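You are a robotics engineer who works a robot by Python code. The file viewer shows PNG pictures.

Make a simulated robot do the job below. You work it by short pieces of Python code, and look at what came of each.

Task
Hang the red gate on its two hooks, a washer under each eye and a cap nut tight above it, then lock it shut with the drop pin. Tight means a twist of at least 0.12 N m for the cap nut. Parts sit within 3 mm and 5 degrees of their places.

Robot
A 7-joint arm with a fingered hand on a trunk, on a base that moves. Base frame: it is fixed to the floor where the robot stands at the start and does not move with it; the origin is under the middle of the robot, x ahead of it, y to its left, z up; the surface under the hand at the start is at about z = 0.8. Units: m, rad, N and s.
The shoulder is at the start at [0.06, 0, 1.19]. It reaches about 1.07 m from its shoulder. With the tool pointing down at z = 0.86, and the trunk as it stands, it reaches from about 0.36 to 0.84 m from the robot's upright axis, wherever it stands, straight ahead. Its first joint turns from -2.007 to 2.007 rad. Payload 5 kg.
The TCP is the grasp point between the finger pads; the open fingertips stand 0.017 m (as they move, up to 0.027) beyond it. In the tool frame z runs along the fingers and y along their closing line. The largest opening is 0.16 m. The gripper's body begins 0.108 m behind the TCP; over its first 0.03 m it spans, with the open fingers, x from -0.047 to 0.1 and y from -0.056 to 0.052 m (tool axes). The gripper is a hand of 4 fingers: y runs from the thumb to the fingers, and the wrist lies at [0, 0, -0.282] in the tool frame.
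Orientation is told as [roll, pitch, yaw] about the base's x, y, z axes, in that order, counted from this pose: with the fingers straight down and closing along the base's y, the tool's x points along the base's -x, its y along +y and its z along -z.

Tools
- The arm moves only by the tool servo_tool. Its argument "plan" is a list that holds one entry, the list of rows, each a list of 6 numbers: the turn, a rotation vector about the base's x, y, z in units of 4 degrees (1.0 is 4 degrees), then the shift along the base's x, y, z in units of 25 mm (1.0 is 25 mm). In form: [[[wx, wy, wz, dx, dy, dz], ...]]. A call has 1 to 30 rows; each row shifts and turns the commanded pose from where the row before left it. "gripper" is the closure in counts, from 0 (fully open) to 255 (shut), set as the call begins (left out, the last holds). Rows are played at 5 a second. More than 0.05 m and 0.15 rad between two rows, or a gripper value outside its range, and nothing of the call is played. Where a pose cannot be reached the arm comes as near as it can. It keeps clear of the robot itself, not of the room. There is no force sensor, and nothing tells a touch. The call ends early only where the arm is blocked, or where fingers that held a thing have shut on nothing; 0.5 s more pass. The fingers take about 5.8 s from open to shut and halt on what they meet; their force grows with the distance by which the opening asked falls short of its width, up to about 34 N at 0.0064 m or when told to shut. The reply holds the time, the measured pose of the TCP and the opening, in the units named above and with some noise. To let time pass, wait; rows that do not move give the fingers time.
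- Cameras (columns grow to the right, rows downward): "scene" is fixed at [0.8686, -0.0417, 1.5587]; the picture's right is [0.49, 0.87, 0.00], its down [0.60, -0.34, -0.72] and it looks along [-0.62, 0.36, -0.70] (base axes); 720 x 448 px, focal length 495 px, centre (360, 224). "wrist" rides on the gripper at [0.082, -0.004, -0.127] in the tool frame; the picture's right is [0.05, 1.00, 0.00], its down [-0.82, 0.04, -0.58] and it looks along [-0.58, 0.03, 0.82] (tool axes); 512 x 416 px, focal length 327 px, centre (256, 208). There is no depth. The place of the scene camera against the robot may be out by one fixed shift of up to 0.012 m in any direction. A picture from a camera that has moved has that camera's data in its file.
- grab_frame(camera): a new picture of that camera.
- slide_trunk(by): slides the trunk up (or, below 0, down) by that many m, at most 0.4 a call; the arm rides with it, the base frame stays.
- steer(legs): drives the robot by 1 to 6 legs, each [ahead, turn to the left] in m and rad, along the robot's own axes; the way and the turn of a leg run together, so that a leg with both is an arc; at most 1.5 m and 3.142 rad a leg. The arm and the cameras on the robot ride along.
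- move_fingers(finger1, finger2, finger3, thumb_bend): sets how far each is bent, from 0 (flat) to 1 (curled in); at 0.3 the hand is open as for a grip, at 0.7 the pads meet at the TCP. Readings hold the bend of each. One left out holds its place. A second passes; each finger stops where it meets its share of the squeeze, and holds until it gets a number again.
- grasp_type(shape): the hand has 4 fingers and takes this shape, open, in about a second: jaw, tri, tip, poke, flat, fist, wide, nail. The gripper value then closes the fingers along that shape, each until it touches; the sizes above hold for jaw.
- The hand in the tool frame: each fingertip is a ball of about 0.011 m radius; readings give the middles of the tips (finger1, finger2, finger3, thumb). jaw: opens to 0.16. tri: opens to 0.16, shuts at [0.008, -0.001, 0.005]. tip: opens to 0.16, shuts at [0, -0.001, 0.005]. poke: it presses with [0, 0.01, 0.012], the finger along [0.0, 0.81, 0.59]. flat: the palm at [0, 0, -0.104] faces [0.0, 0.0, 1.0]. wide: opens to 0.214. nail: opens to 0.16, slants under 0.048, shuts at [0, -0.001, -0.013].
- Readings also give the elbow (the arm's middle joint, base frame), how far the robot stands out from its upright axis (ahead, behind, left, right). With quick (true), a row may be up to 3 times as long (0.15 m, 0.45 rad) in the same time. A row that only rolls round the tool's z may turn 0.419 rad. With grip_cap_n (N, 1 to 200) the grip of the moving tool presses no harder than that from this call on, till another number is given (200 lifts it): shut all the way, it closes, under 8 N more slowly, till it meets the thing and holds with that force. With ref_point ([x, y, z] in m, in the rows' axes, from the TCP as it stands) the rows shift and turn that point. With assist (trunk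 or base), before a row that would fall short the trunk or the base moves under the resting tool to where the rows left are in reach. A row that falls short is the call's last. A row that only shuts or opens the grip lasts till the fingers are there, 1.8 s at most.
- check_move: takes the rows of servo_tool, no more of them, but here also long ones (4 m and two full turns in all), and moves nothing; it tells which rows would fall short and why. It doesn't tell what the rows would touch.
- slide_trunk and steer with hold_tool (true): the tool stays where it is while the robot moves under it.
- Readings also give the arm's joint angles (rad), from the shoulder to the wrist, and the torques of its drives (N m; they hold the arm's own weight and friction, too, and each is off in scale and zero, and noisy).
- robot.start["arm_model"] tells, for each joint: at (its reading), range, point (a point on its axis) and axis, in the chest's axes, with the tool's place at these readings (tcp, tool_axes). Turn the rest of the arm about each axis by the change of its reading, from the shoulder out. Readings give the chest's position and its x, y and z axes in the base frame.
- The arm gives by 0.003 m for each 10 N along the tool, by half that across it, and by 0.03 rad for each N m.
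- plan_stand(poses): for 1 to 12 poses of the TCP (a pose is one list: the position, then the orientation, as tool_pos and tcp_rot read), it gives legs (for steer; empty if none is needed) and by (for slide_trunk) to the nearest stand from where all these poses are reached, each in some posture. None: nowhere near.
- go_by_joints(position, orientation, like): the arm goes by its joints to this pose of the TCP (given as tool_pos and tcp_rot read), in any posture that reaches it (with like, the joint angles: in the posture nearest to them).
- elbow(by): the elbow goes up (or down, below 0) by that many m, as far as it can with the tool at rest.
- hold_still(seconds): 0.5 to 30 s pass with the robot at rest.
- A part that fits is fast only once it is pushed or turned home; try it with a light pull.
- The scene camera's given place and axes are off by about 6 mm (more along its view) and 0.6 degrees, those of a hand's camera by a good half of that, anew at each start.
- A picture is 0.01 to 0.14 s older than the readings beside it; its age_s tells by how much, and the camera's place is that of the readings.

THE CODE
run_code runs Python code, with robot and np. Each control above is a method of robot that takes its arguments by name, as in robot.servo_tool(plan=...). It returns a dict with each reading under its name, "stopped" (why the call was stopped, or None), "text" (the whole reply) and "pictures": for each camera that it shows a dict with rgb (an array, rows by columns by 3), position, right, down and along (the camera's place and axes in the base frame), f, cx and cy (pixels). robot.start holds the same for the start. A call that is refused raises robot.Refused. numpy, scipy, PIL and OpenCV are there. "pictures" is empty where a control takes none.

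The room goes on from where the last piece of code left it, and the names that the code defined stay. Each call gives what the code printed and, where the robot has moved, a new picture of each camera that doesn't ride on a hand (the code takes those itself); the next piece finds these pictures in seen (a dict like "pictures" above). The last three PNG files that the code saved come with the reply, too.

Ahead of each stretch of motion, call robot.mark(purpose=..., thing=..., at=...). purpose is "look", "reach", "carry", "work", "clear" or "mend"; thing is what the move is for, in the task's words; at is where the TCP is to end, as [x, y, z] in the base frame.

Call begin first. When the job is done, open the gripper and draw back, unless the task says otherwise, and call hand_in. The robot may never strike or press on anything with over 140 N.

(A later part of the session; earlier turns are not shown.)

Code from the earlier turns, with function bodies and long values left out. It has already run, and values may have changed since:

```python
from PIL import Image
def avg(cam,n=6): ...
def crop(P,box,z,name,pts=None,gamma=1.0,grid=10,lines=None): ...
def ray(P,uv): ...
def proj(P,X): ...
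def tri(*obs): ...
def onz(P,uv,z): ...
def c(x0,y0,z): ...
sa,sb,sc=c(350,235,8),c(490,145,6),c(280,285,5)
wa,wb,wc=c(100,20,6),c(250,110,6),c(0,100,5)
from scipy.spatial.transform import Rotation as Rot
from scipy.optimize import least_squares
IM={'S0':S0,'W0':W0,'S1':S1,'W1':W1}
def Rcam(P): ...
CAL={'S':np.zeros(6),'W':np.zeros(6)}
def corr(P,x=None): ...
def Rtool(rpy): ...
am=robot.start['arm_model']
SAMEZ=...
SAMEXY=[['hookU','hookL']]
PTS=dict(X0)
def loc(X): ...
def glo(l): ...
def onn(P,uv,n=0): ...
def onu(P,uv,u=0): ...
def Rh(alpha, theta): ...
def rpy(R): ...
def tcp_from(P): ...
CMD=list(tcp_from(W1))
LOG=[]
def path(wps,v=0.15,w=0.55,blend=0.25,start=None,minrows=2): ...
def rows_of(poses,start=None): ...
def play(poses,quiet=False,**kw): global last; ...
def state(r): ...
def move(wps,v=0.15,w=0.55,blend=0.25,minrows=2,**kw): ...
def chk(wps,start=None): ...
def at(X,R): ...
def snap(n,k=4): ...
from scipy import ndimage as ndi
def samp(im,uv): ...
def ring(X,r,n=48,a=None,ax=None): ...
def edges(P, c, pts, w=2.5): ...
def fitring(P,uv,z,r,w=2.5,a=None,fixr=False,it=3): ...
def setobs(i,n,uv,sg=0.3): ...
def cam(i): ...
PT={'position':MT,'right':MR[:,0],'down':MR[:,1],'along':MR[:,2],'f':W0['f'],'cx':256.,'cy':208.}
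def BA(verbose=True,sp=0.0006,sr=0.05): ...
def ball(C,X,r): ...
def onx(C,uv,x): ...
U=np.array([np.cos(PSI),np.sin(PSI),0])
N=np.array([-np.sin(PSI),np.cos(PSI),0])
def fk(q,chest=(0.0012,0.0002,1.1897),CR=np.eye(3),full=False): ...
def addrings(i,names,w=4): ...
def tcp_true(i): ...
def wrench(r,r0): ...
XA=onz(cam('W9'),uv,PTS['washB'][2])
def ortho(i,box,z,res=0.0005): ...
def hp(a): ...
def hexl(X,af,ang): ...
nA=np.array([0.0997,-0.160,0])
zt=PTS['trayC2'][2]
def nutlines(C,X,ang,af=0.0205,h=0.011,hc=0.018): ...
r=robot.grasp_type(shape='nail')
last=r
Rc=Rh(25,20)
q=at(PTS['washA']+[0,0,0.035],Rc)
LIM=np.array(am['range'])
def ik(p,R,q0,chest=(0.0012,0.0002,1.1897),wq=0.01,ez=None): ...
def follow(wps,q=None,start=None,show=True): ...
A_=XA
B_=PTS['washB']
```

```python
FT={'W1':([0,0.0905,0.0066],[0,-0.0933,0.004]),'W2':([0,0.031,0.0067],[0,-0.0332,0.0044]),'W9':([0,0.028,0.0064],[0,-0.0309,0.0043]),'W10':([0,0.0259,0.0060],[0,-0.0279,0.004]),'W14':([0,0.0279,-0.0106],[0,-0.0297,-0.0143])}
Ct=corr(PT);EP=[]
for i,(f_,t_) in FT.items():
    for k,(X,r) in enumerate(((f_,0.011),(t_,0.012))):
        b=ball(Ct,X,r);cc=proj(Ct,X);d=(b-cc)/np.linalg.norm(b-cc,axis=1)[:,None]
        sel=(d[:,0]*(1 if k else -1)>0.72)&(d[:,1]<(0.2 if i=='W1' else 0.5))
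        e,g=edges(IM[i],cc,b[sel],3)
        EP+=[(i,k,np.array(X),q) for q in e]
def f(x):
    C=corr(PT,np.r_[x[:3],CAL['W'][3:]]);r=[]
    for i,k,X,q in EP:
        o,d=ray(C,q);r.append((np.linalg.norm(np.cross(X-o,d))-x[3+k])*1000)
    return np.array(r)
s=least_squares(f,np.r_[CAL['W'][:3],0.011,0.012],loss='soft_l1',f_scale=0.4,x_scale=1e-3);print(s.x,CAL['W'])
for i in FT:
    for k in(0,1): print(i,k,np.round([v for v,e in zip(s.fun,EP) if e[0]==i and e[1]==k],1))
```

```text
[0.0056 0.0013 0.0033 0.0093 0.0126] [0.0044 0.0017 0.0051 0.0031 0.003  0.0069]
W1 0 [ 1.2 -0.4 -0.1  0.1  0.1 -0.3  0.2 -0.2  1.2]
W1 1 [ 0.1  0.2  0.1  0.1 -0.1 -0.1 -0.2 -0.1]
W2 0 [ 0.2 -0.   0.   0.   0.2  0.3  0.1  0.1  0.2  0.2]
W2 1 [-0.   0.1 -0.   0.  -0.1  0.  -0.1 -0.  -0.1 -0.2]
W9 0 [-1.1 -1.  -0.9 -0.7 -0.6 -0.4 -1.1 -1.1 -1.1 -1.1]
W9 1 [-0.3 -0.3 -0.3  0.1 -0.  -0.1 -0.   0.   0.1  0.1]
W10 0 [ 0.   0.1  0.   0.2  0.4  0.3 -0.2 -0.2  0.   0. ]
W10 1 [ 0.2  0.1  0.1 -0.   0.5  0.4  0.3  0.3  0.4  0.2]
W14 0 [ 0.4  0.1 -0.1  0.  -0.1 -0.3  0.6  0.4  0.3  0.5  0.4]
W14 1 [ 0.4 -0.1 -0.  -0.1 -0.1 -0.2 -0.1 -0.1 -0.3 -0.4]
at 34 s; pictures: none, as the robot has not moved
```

```python
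BA(False,sp=0.001)
uv,_,r_,e=fitring(IM['W14'],(240.5,171),PTS['washB'][2],0.0122);XA=onz(cam('W14'),uv,PTS['washB'][2]);print(loc(XA))
TIPN=np.array([0,0.0,-0.0125])
def atn(X,R): return (np.array(X)-R@TIPN,R)
def rollx(R,d): return R@Rot.from_rotvec([np.radians(d),0,0]).as_matrix()
Rn=rollx(Rh(50,4),-2.5);print(Rn[:,1])
g=atn(XA+[0,0,0.002],Rn)
print(loc(g[0]+np.array(last['fingertips'])@Rn.T))
move([atn(XA+[0,0,0.025],Rn),g],v=0.04,w=0.4,gripper=203,grip_cap_n=5);snap(15)
addrings('W15',['trayS2','washB'],w=5);BA(False,sp=0.001)
p,R=tcp_true('W15');print('true-cmd',p-CMD[0],'tipmid',loc(p+R@TIPN))
crop(IM['W15'],(100,80,400,340),4,'a.png',gamma=0.6,lines=[proj(cam('W15'),ring(p+R@TIPN,0.0122))])
```

```text
cost 26.962181437858398 n 154
S [ 0.0018 -0.0036  0.0086 -0.0045 -0.016  -0.0076] [0.0031 0.0033 0.0025 0.0035 0.0034 0.0031]
W [0.0043 0.0016 0.005  0.0027 0.0032 0.0065] [0.0005 0.0005 0.001  0.0022 0.0023 0.0037]
{'W0': [-0.2, 0.4, -0.1], 'W10': [0.0, -0.8, -0.2], 'W11': [-0.1, -0.4, 0.5], 'W12': [0.6, 0.3, -0.1], 'W13': [-0.2, -0.3, -0.3], 'W14': [-1.3, 0.7, 0.2], 'W2': [0.8, -0.2, -0.1], 'W3': [0.4, 1.2, 0.8], 'W4': [0.1, -0.2, -0.8], 'W5': [1.1, -1.0, 0.3], 'W7': [-0.9, -1.7, -0.4], 'W8': [-0.8, 0.6, -0.0], 'W9': [0.5, 0.9, 0.1]}
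[ 0.0025 -0.1621  0.8201]
[ 0.8348 -0.5488  0.0435]
[[ 0.0781 -0.0595  0.8309]
 [ 0.0235 -0.1437  0.8215]
 [ 0.1176 -0.1056  0.8271]
 [-0.0205 -0.181   0.8226]]
t 36.8 tcp loc [ 0.0034 -0.1631  0.81  ] err mm [-1.7 -1.6  0.3] rot err deg [-0.12  0.06 -0.19] read-cam [ 0.6 -0.1 -0.6]
  grip 0.0336 bend [0.01, 0.67, 0.01, 0.52] tips [[0.0297, 0.1252, -0.0148], [0.0003, 0.027, -0.0112], [-0.0303, 0.1247, -0.0142], [-0.0007, -0.0288, -0.0141]] 
  q [-1.283, 0.846, -0.356, 1.894, 0.426, 0.49, 1.007] tau [-0.56, -28.52, -4.09, -7.33, -0.1, -0.24, -0.01] elbow [0.1618, 0.2935, 1.4177] chest [0.0013, 0.0004, 1.1897]
W15 trayS2 [-0.2  0.9] 3.94 0.09
W15 washB [-0.   1.1] 12.14 0.17
cost 27.071927711815924 n 158
S [ 0.0019 -0.0036  0.0088 -0.0044 -0.016  -0.0076] [0.0031 0.0032 0.0024 0.0035 0.0033 0.003 ]
W [0.0043 0.0016 0.0049 0.0027 0.0032 0.0065] [0.0005 0.0005 0.0009 0.0021 0.0022 0.0037]
{'W0': [-0.2, 0.4, -0.2], 'W10': [0.0, -0.8, -0.2], 'W11': [-0.1, -0.4, 0.5], 'W12': [0.5, 0.3, -0.1], 'W13': [-0.2, -0.3, -0.3], 'W14': [-1.3, 0.7, 0.3], 'W15': [0.1, 0.1, -0.3], 'W2': [0.8, -0.2, -0.1], 'W3': [0.4, 1.2, 0.8], 'W4': [0.1, -0.2, -0.7], 'W5': [1.0, -1.0, 0.4], 'W7': [-0.9, -1.7, -0.4], 'W8': [-0.8, 0.6, 0.0], 'W9': [0.4, 0.9, 0.1]}
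true-cmd [-0.0015 -0.0015 -0.    ] tipmid [ 0.0035 -0.164   0.8221]
at 37 s; pictures: scene, a.png
```

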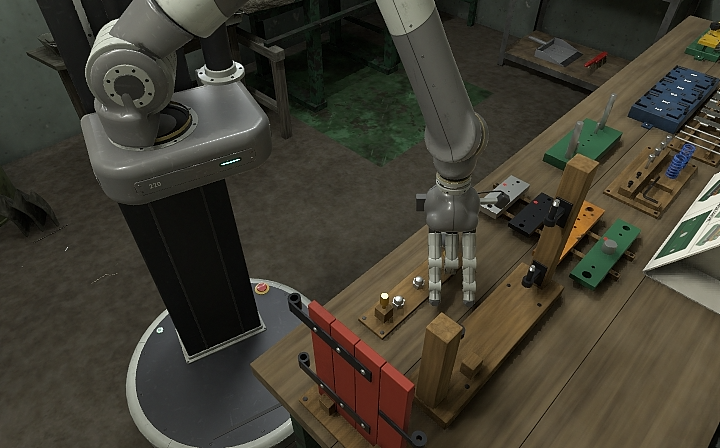

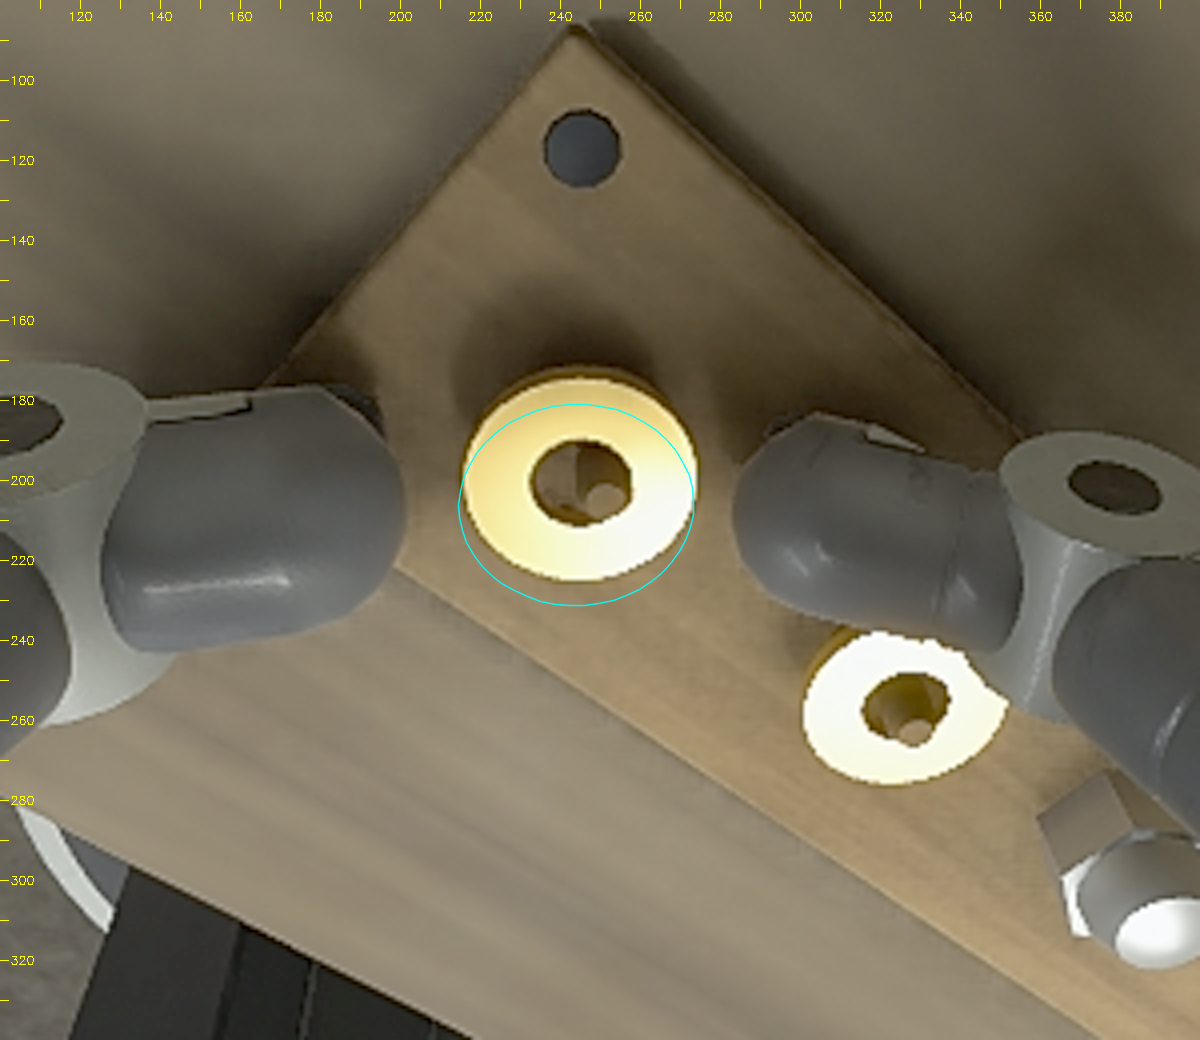

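```python
move([(CMD[0]+[0.0013,0.0015,-0.002],Rn)],v=0.02);snap(16)
addrings('W16',['trayS2','washB'],w=4);BA(False,sp=0.001)
p,R=tcp_true('W16');print('true-cmd',p-CMD[0],'tipmid',loc(p+R@TIPN),wrench(LOG[-1][0],LOG[-2][0]))
crop(IM['W16'],(100,80,400,340),4,'a.png',gamma=0.6,lines=[proj(cam('W16'),ring(p+R@TIPN,0.0122))])
```

```text
t 37.6 tcp loc [ 0.0006 -0.16    0.808 ] err mm [-0.8  0.5  0.3] rot err deg [-0.03  0.1  -0.08] read-cam [ 1.2 -1.1 -1.2]
  grip 0.0339 bend [0.01, 0.67, 0.01, 0.52] tips [[0.0297, 0.1252, -0.0148], [0.0003, 0.027, -0.0112], [-0.0303, 0.1247, -0.0142], [-0.0007, -0.0288, -0.0141]] 
  q [-1.278, 0.853, -0.354, 1.883, 0.424, 0.494, 1.004] tau [-1.02, -27.69, -4.22, -6.58, -0.05, -0.42, 0.05] elbow [0.1665, 0.298, 1.4147] chest [0.0012, 0.0003, 1.1897]
W16 trayS2 [-1.4 -3. ] 3.92 0.1
W16 washB [-0.8 -2.3] 12.09 0.13
cost 27.780611905680914 n 162
S [ 0.0017 -0.0037  0.0086 -0.0047 -0.0158 -0.0075] [0.0031 0.0033 0.0024 0.0035 0.0033 0.003 ]
W [0.0044 0.0016 0.0052 0.003  0.0029 0.0068] [0.0005 0.0005 0.0008 0.0021 0.0022 0.0037]
{'W0': [-0.2, 0.5, -0.1], 'W10': [-0.0, -0.8, -0.2], 'W11': [-0.1, -0.4, 0.5], 'W12': [0.5, 0.3, -0.1], 'W13': [-0.2, -0.3, -0.3], 'W14': [-1.3, 0.9, 0.3], 'W15': [0.2, 0.4, -0.5], 'W16': [-0.0, -0.9, 0.2], 'W2': [0.8, -0.1, -0.0], 'W3': [0.4, 1.3, 0.8], 'W4': [0.1, -0.1, -0.7], 'W5': [1.0, -0.9, 0.4], 'W7': [-0.9, -1.6, -0.4], 'W8': [-0.8, 0.7, -0.0], 'W9': [0.5, 0.9, 0.1]}
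true-cmd [-0.0009 -0.0005  0.0005] tipmid [ 0.0016 -0.1614  0.8207] [ 1.4945  1.372   1.4611 -0.4735  0.6898  0.0509]
at 38 s; pictures: scene, a.png
```

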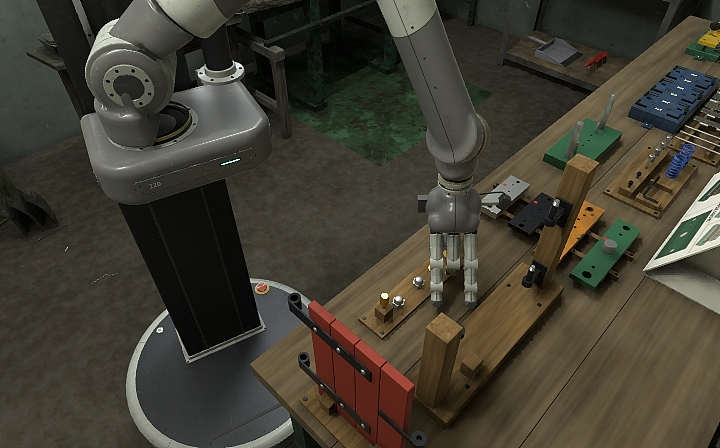

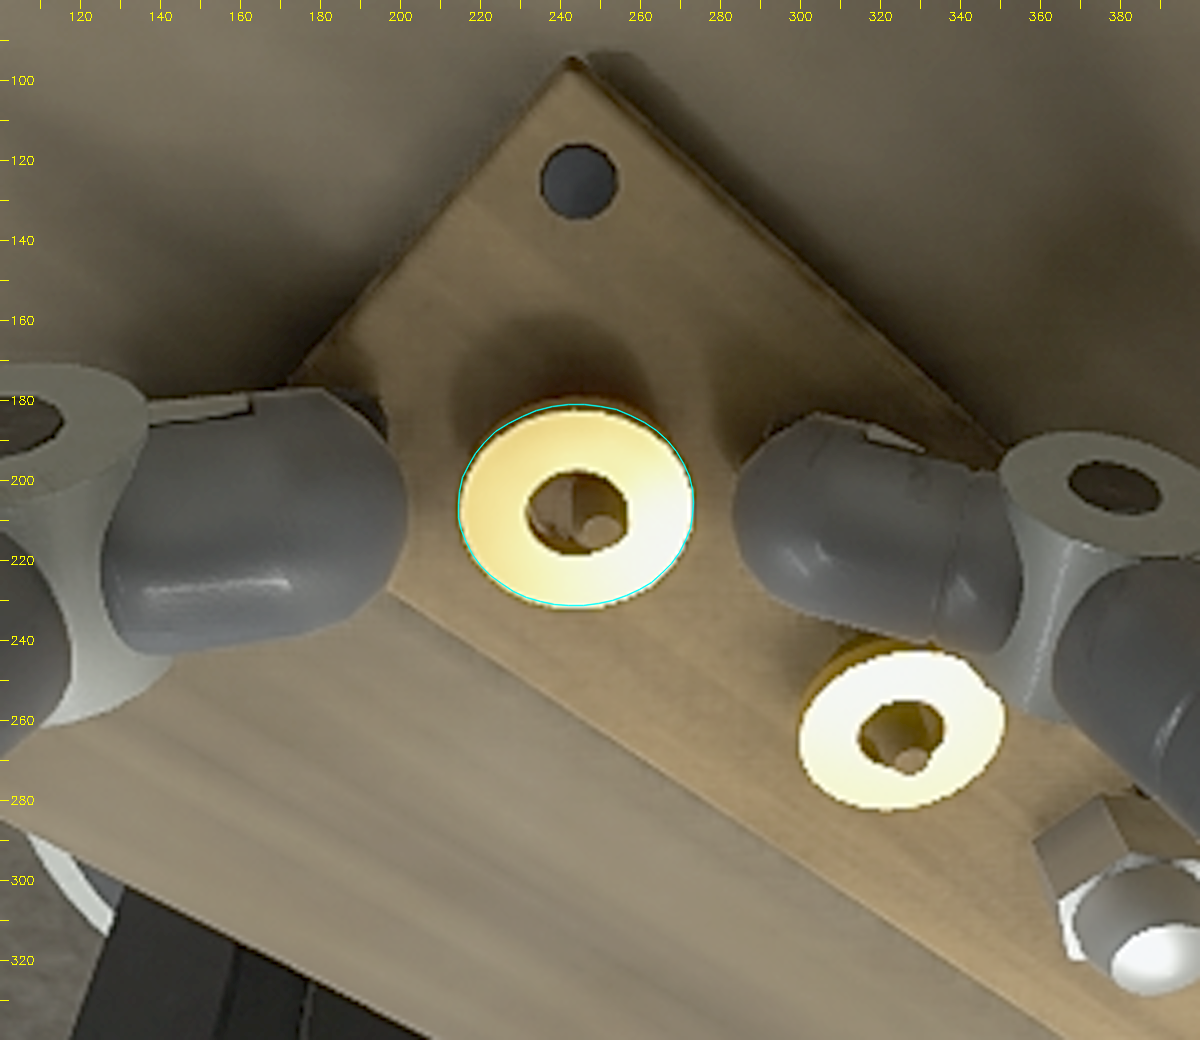

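```python
q=(CMD[0].copy(),Rn)
play([q]*5,gripper=255,grip_cap_n=5);snap(17)
crop(IM['W17'],(140,130,350,290),5,'a.png',gamma=0.7)
if last['grip_width']>0.020:
    robot.mark(purpose='carry',thing='washer',at=[float(v) for v in glo([0,0,1.02])])
    move([(CMD[0]+[0,0,0.008],Rn)],v=0.03);snap(18)
    crop(IM['W18'],(140,130,350,290),5,'b.png',gamma=0.7)
```

```text
t 39.7 tcp loc [ 0.001  -0.16    0.8066] err mm [-0.7  0.1 -1. ] rot err deg [-0.12  0.02 -0.2 ] read-cam [ 0.4 -1.4  0.4]
  grip 0.0205 bend [0.16, 0.71, 0.17, 0.56] tips [[0.0298, 0.1062, 0.0003], [-0.0002, 0.0212, -0.0136], [-0.0301, 0.1068, -0.0015], [0.0003, -0.0214, -0.0144]] 
  q [-1.279, 0.855, -0.354, 1.883, 0.426, 0.492, 1.007] tau [-0.93, -28.15, -3.49, -6.56, -0.12, 0.02, 0.02] elbow [0.1673, 0.3001, 1.416] chest [0.0013, 0.0003, 1.1897]
t 40.6 tcp loc [ 0.001  -0.1588  0.8155] err mm [ 0.5  0.4 -0.2] rot err deg [-0.1  -0.03 -0.08] read-cam [ 1.1 -1.4 -0.8]
  grip 0.0203 bend [0.13, 0.71, 0.22, 0.56] tips [[0.0303, 0.1101, -0.0035], [-0.0001, 0.0205, -0.0132], [-0.03, 0.1002, 0.0024], [-0.0004, -0.0206, -0.0137]] 
  q [-1.286, 0.84, -0.365, 1.887, 0.414, 0.508, 1.009] tau [-1.11, -28.24, -3.87, -7.36, -0.24, -0.04, 0.01] elbow [0.1626, 0.2952, 1.4197] chest [0.0014, 0.0003, 1.1897]
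at 41 s; pictures: scene, a.png, b.png
```

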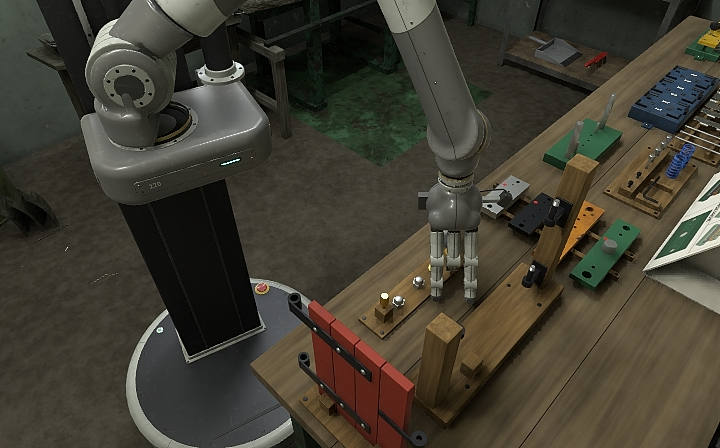

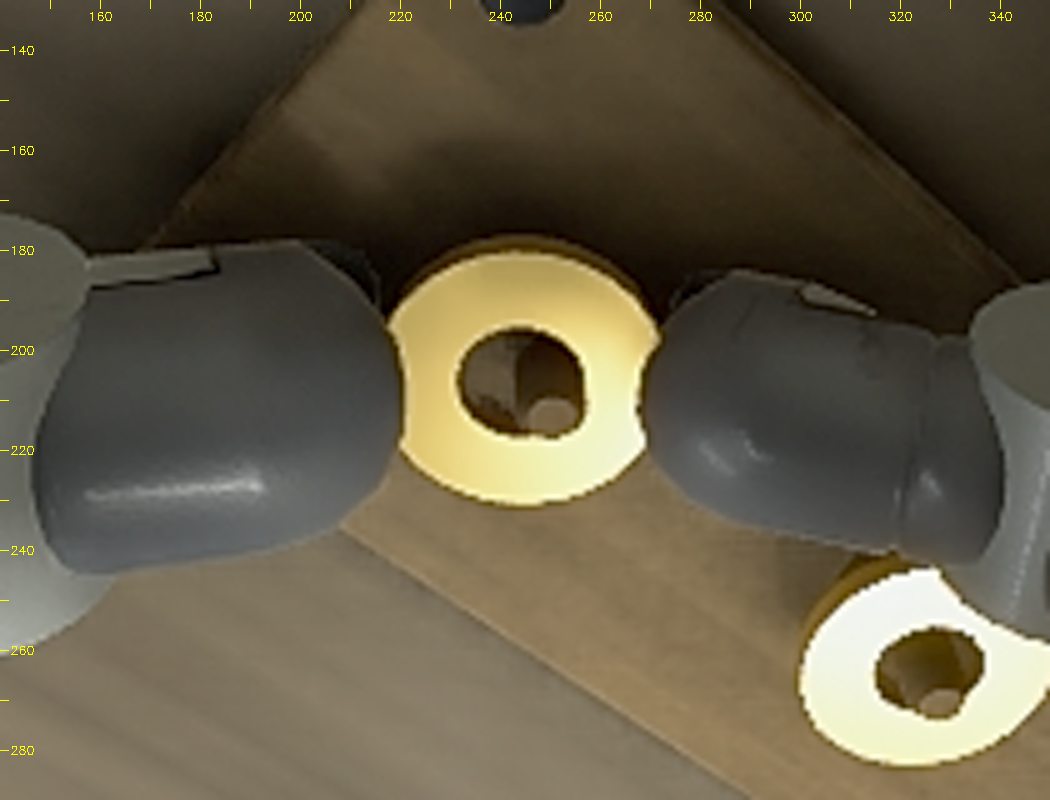

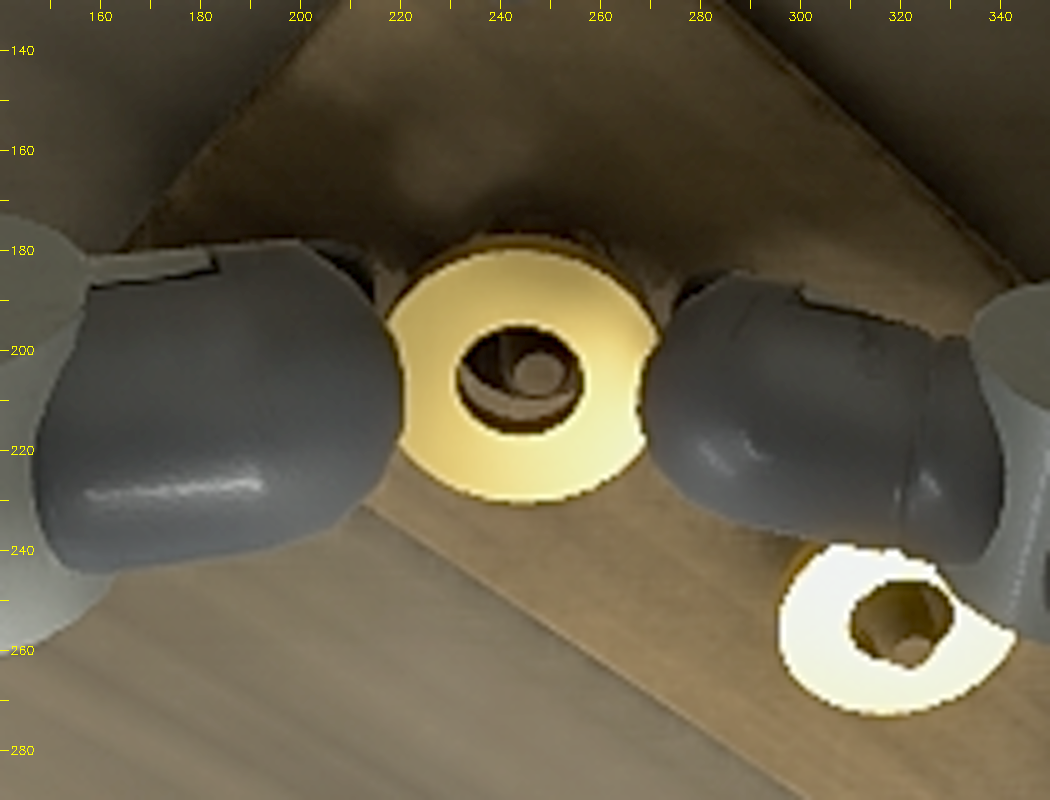

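```python
def held(i,uv,r,R,a=None,depth=0.135,w=2.5):
    # centre of a level ring of known radius, in the tool frame
    C=cam(i);o,d=ray(C,uv);X=o+d*depth
    uv,X,rr,e=fitring(IM[i],uv,X[2],r,w=w,a=a);C0=corr(IM[i])
    X=C0['position']+(X-C0['position'])*r/rr;p,Rr=tcp_from(IM[i])
    return Rr.T@(X-p),uv,rr,e
print(held('W18',(244,206),0.0053,Rn,w=1.5))
Ru=rollx(Rh(25,4),-2.5)
robot.mark(purpose='carry',thing='washer',at=[float(v) for v in atn(glo([0,0,1.032]),Ru)[0]])
move([atn(glo([0.003,-0.16,0.87]),Rn),atn(glo([0.01,-0.14,1.105]),rollx(Rh(45,4),-2.5)),atn(glo([0.0,0,1.10]),Ru),atn(glo([0,0,1.074])+[0.0007,0.0005,0],Ru)],v=0.15,blend=0.2);snap(19)
C=cam('W19')
crop(IM['W19'],(0,0,512,416),2,'a.png',gamma=0.6,grid=20,pts=proj(C,list(PTS.values())))
crop(IM['W19'],(160,110,330,260),6,'b.png',gamma=0.6,pts=proj(C,list(PTS.values())))
crop(IM['S19'],(490,120,640,260),6,'c.png',gamma=0.6)
```

```text
(array([ 0.0011,  0.    , -0.0133]), array([244.1101, 206.3482]), np.float64(0.005322319950706231), np.float64(0.17968462250079087))
t 44.4 tcp loc [-0.0019  0.0004  1.0589] err mm [-1.6  0.7 -2.6] rot err deg [ 0.13 -0.13  0.11] read-cam [1.8 0.2 0.4]
  grip 0.0203 bend [0.13, 0.71, 0.22, 0.56] tips [[0.0303, 0.1101, -0.0035], [-0.0001, 0.0205, -0.0132], [-0.0296, 0.1008, 0.0013], [-0.0004, -0.0206, -0.0137]] 
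  q [-1.094, 0.709, -0.445, 1.337, -0.023, 1.276, 0.401] tau [-1.14, -32.61, -4.07, -11.84, -0.02, -0.16, -0.02] elbow [0.2032, 0.2385, 1.4638] chest [0.0014, 0.0004, 1.1896]
at 44 s; pictures: scene, a.png, b.png, c.png
```

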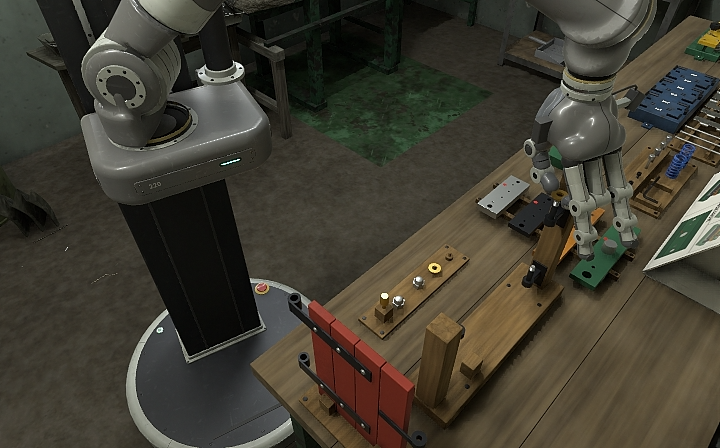

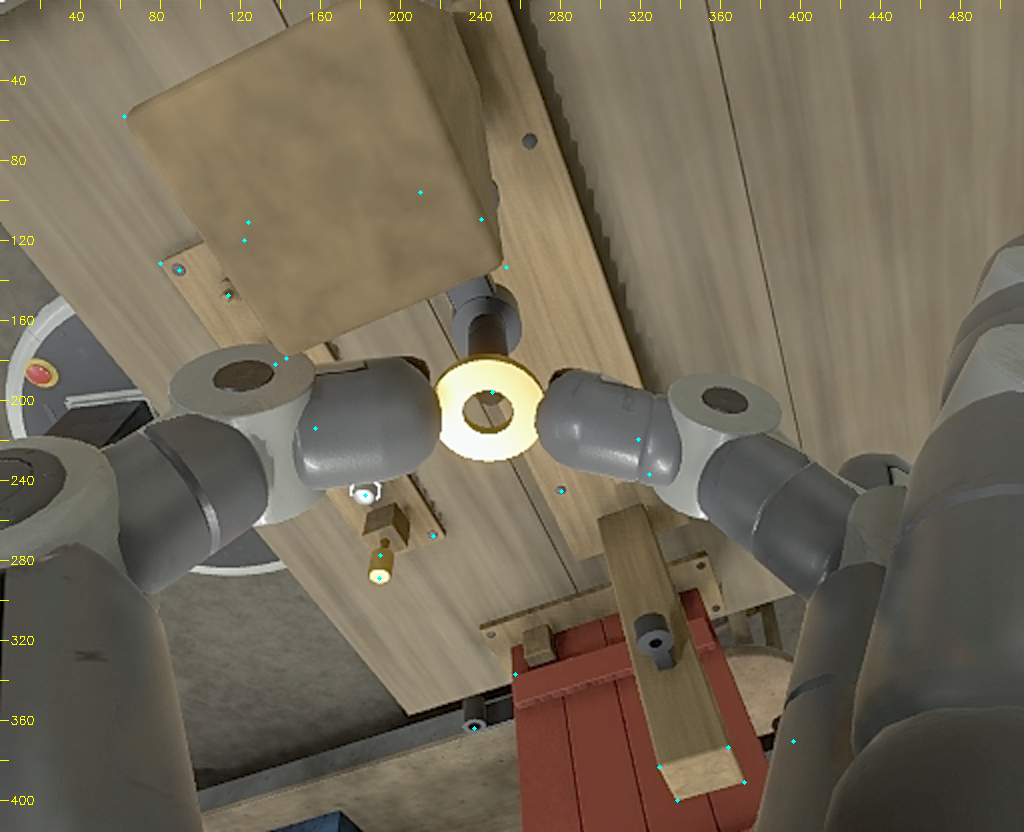

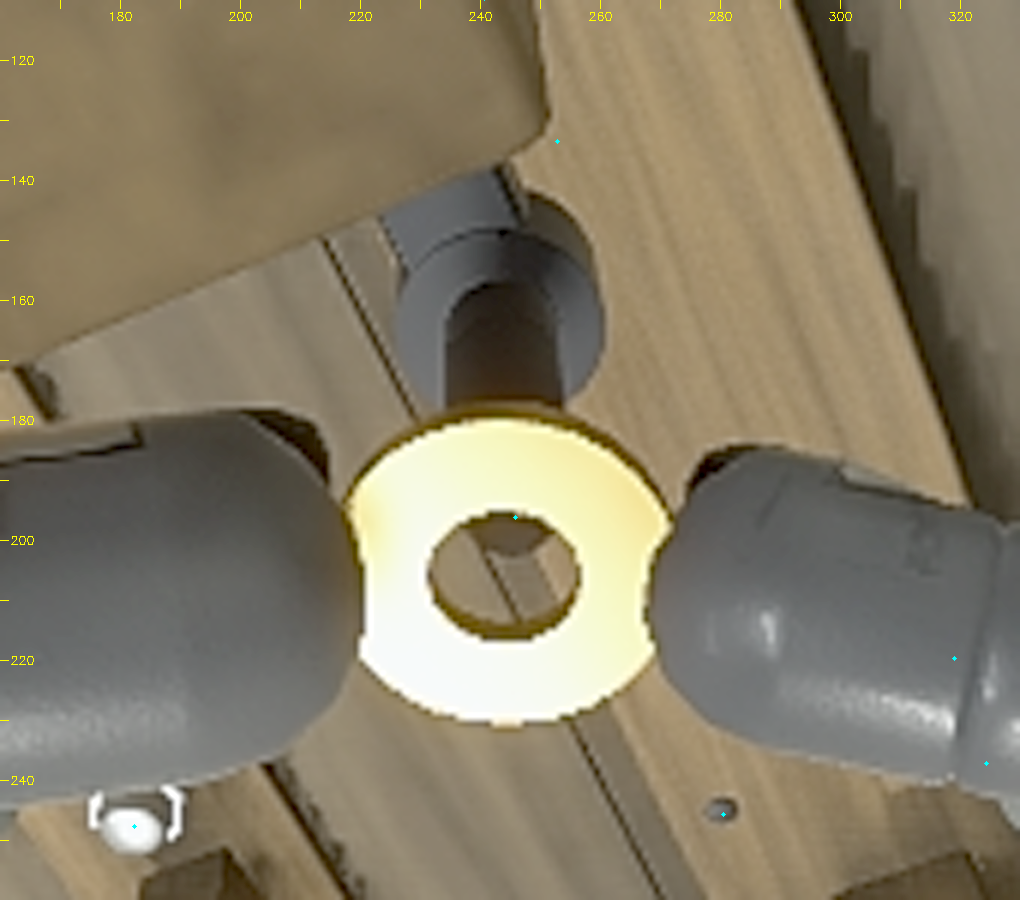

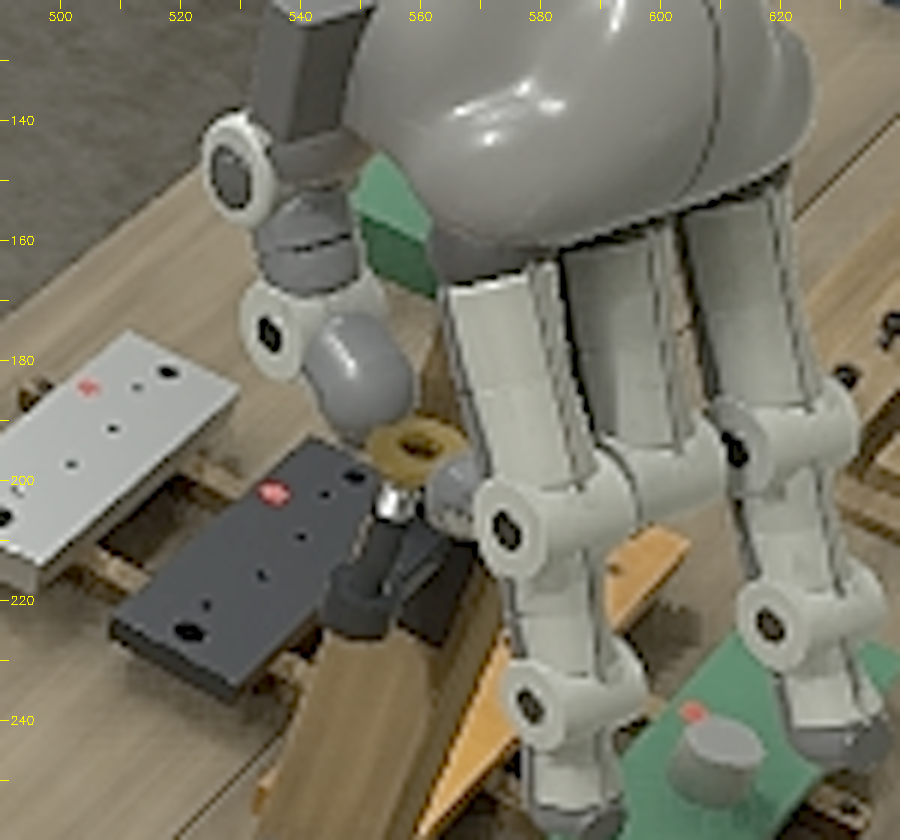

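```python
w6=c(160,110,6);s6=c(490,120,6)
addrings('W19',['trayS1','baseS2','trayS4','pintop'],w=1.8)
setobs('W19','postH3',w6(553,130),1.0);setobs('W19','postH4',(286/2,356/2),1.5);setobs('W19','postH1',(124/2,113/2),1.5)
setobs('W19','postL1',(660/2,767/2),0.7);setobs('W19','postL2',(728/2,747/2),0.7);setobs('W19','postL3',(744/2,782/2),0.7);setobs('W19','postL4',(677/2,800/2),0.7)
uv,X,r_,e=fitring(IM['W19'],w6(500,322),1.022,0.0097,w=2,a=np.radians(np.linspace(40,270,30)));print(uv,r_,e)
setobs('W19','collU',uv,0.3);setobs('S0','collU',sb(360,440),0.7);setobs('W0','collU',wb(237,657),0.7)
setobs('W2','collL',(370+334/8,90+500/8),0.7);setobs('S0','collL',sb(229,812),0.7);setobs('W0','collL',wb(187,333),0.7)
setobs('W19','hookU',w6(508,518),0.7)
SAMEXY[:]=[['hookU','hookL','collU','collL']]
setobs('W19','keeper',(655/2,642/2),0.6);setobs('W0','keeper',wc(716,622),0.4)
setobs('W19','baseS3',(529.5/2,141/2),0.4);setobs('S0','baseS3',sb(295,959),0.4);SAMEZ.append(['baseS1','baseS3'])
t,uv,rr,e=held('W19',(244,206),0.0053,Ru,w=1.5);print(t,uv,rr)
setobs('W19','tmpW',uv,0.3);uv2,_,r2,e=fitring(IM['S19'],s6(418,446),1.073,0.012,w=1.2,a=np.radians(np.linspace(120,260,20)),fixr=True);print(uv2,s6(418,446));setobs('S19','tmpW',s6(418,446),0.4)
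BA(['hook','coll','tmp','keeper','postH'],sp=0.001)
p,R=tcp_true('W19');print('true-cmd',p-CMD[0],'washer by size',loc(p+R@t))
```

```text
W19 trayS1 [-0.1 -0. ] 3.97 0.08
W19 baseS2 [-0.2 -0.7] 3.94 0.1
W19 trayS4 [ 0.5 -0.3] 3.58 0.23
W19 pintop [ 0.1 -0.6] 6.26 0.12
[242.4413 165.8399] 0.01031714558739449 0.21878174307109838
[ 0.0005  0.0001 -0.0125] [244.1586 206.3598] 0.00528669904496402
[561.1768 195.2058] (559.6666666666666, 194.33333333333331)
cost 36.49118842461884 n 201
S [ 0.002  -0.0039  0.0088 -0.0049 -0.0161 -0.0073] [0.0026 0.0023 0.0021 0.0024 0.0027 0.0024]
W [0.0045 0.0015 0.0052 0.002  0.0024 0.0068] [0.0004 0.0004 0.0008 0.0016 0.0018 0.0029]
{'W0': [-0.4, 0.5, -0.2], 'W10': [0.0, -0.8, -0.2], 'W11': [-0.1, -0.4, 0.5], 'W12': [0.5, 0.3, -0.1], 'W13': [-0.2, -0.3, -0.3], 'W14': [-1.3, 0.8, 0.2], 'W15': [0.2, 0.3, -0.4], 'W16': [-0.1, -1.0, 0.3], 'W19': [0.2, 0.0, 0.3], 'W2': [0.9, -0.0, -0.4], 'W3': [0.4, 1.3, 0.8], 'W4': [0.1, -0.1, -0.7], 'W5': [1.0, -1.0, 0.4], 'W7': [-0.9, -1.6, -0.4], 'W8': [-0.9, 0.6, -0.0], 'W9': [0.5, 1.0, 0.1]}
collL [0.516  0.4856 0.875 ] [ 0.     -0.0004  0.875 ] [0.6 0.7 1.3] {'W2': (-0.4, -0.1), 'S0': (-0.3, -0.6), 'W0': (0.0, 0.3)}
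collU [0.5159 0.4856 1.026 ] [ 0.     -0.0005  1.026 ] [0.6 0.7 1. ] {'W19': (0.2, -0.2), 'S0': (0.5, -0.8), 'W0': (-0.1, 1.0)}
hookL [0.5159 0.4856 0.9116] [ 0.     -0.0004  0.9116] [0.6 0.7 1.1] {'S0': (-0.1, -0.1), 'W0': (0.0, -0.0), 'W2': (-0.1, 0.6)}
hookU [0.516  0.4856 1.0603] [ 0.     -0.0004  1.0603] [0.6 0.7 1. ] {'S0': (-0.2, -0.4), 'W0': (-0.2, -0.6), 'W19': (-0.3, 0.3)}
keeper [0.5815 0.2708 0.9609] [0.2246 0.     0.9609] [1.2 1.2 1.4] {'W19': (0.4, 0.3), 'W0': (0.2, -0.4)}
postH1 [0.4788 0.5513 1.1002] [-0.0736 -0.0169  1.1002] [0.7 0.7 0.9] {'S0': (-0.4, 0.0), 'W0': (0.4, 0.5), 'W19': (-0.1, 0.3)}
postH2 [0.5117 0.5613 1.1003] [-0.0736  0.0175  1.1003] [0.9 0.9 0.9] {'S0': (0.1, 0.7), 'W0': (0.1, -0.4)}
postH3 [0.5221 0.5278 1.1003] [-0.0386  0.0177  1.1003] [0.7 0.8 0.9] {'S0': (0.7, 0.3), 'W0': (-0.0, -0.5), 'W19': (-0.1, 0.2)}
postH4 [0.4889 0.5177 1.1001] [-0.0385 -0.0171  1.1001] [0.7 0.7 0.9] {'S0': (-0.2, -0.4), 'W0': (0.0, 0.5), 'W19': (-0.3, 0.1)}
tmpW [0.5159 0.4877 1.0723] [-0.002   0.0001  1.0723] [0.6 0.7 0.9] {'W19': (-0.0, 0.0), 'S19': (0.1, 0.1)}
true-cmd [-0.0014  0.0007 -0.0023] washer by size [-0.0018 -0.0001  1.0718]
at 44 s; pictures: none, as the robot has not moved
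```

```python
H=PTS['hookU'].copy();H[2]=0
move([(CMD[0]+0.002*U-0.0004*N+[0,0,-0.003],Ru),(CMD[0]+0.002*U-0.0004*N+[0,0,-0.0095],Ru)],v=0.03,blend=0.1);snap(20)
crop(IM['W20'],(160,110,330,260),6,'b.png',gamma=0.6)
crop(IM['S20'],(520,160,600,240),10,'c.png',gamma=0.6)
```

```text
t 45.3 tcp loc [0.0001 0.0023 1.0513] err mm [ 0.3  1.1 -0.7] rot err deg [ 0.14 -0.17 -0.01] read-cam [ 0.8 -2.  -1.5]
  grip 0.0203 bend [0.13, 0.71, 0.22, 0.56] tips [[0.0303, 0.1101, -0.0035], [-0.0001, 0.0205, -0.0132], [-0.0296, 0.1008, 0.0013], [-0.0004, -0.0206, -0.0137]] 
  q [-1.091, 0.712, -0.442, 1.353, -0.01, 1.248, 0.405] tau [-0.73, -32.4, -3.64, -12.31, -0.03, -0.21, 0.01] elbow [0.2024, 0.2412, 1.4608] chest [0.0014, 0.0003, 1.1896]
at 45 s; pictures: scene, b.png, c.png
```

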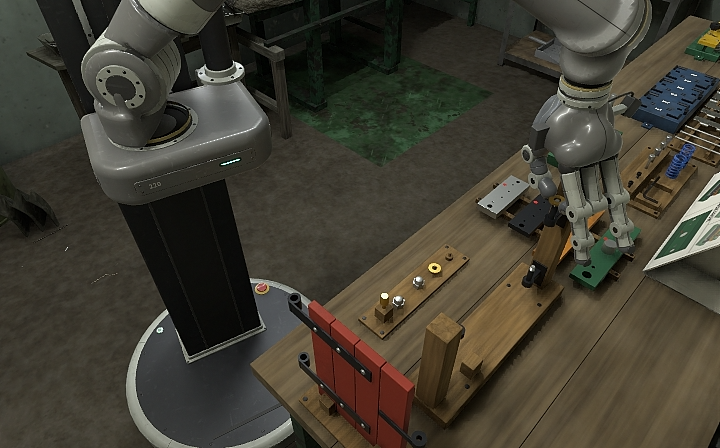

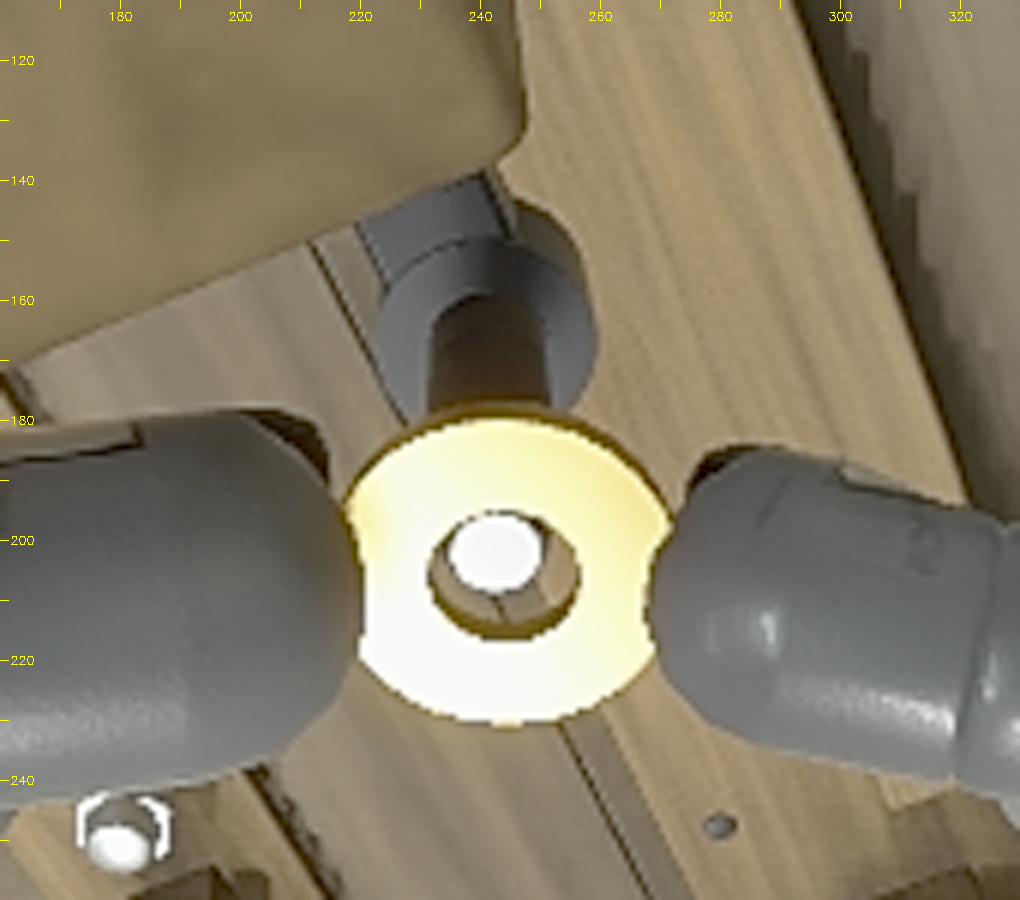

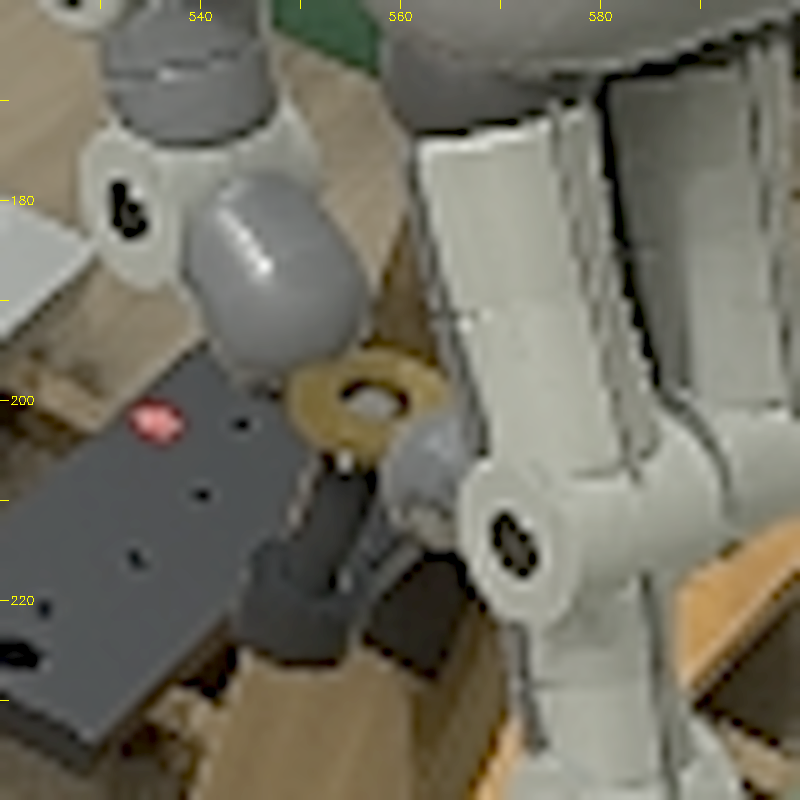

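```python
d=Ru@np.array([0.0004,-0.0005,0]);d[2]=0
move([(CMD[0]+d+[0,0,-0.003],Ru),(CMD[0]+d+[0,0,-0.032],Ru)],v=0.03,blend=0.1);snap(21)
crop(IM['W21'],(160,110,330,280),6,'b.png',gamma=0.6)
crop(IM['S21'],(510,160,590,240),10,'c.png',gamma=0.6)
```

```text
t 47.2 tcp loc [-0.0001  0.0006  1.0204] err mm [-1.   0.4  0.3] rot err deg [ 0.18 -0.19 -0.1 ] read-cam [ 3.3 -0.8 -2.6]
  grip 0.0203 bend [0.13, 0.71, 0.22, 0.56] tips [[0.0303, 0.1101, -0.0035], [-0.0001, 0.0205, -0.0132], [-0.0296, 0.1008, 0.0013], [-0.0004, -0.0206, -0.0137]] 
  q [-1.1, 0.75, -0.45, 1.377, 0.044, 1.183, 0.403] tau [-1.07, -32.62, -4.48, -11.9, -0.24, -0.33, 0.08] elbow [0.2042, 0.2487, 1.447] chest [0.0014, 0.0002, 1.1893]
at 47 s; pictures: scene, b.png, c.png
```

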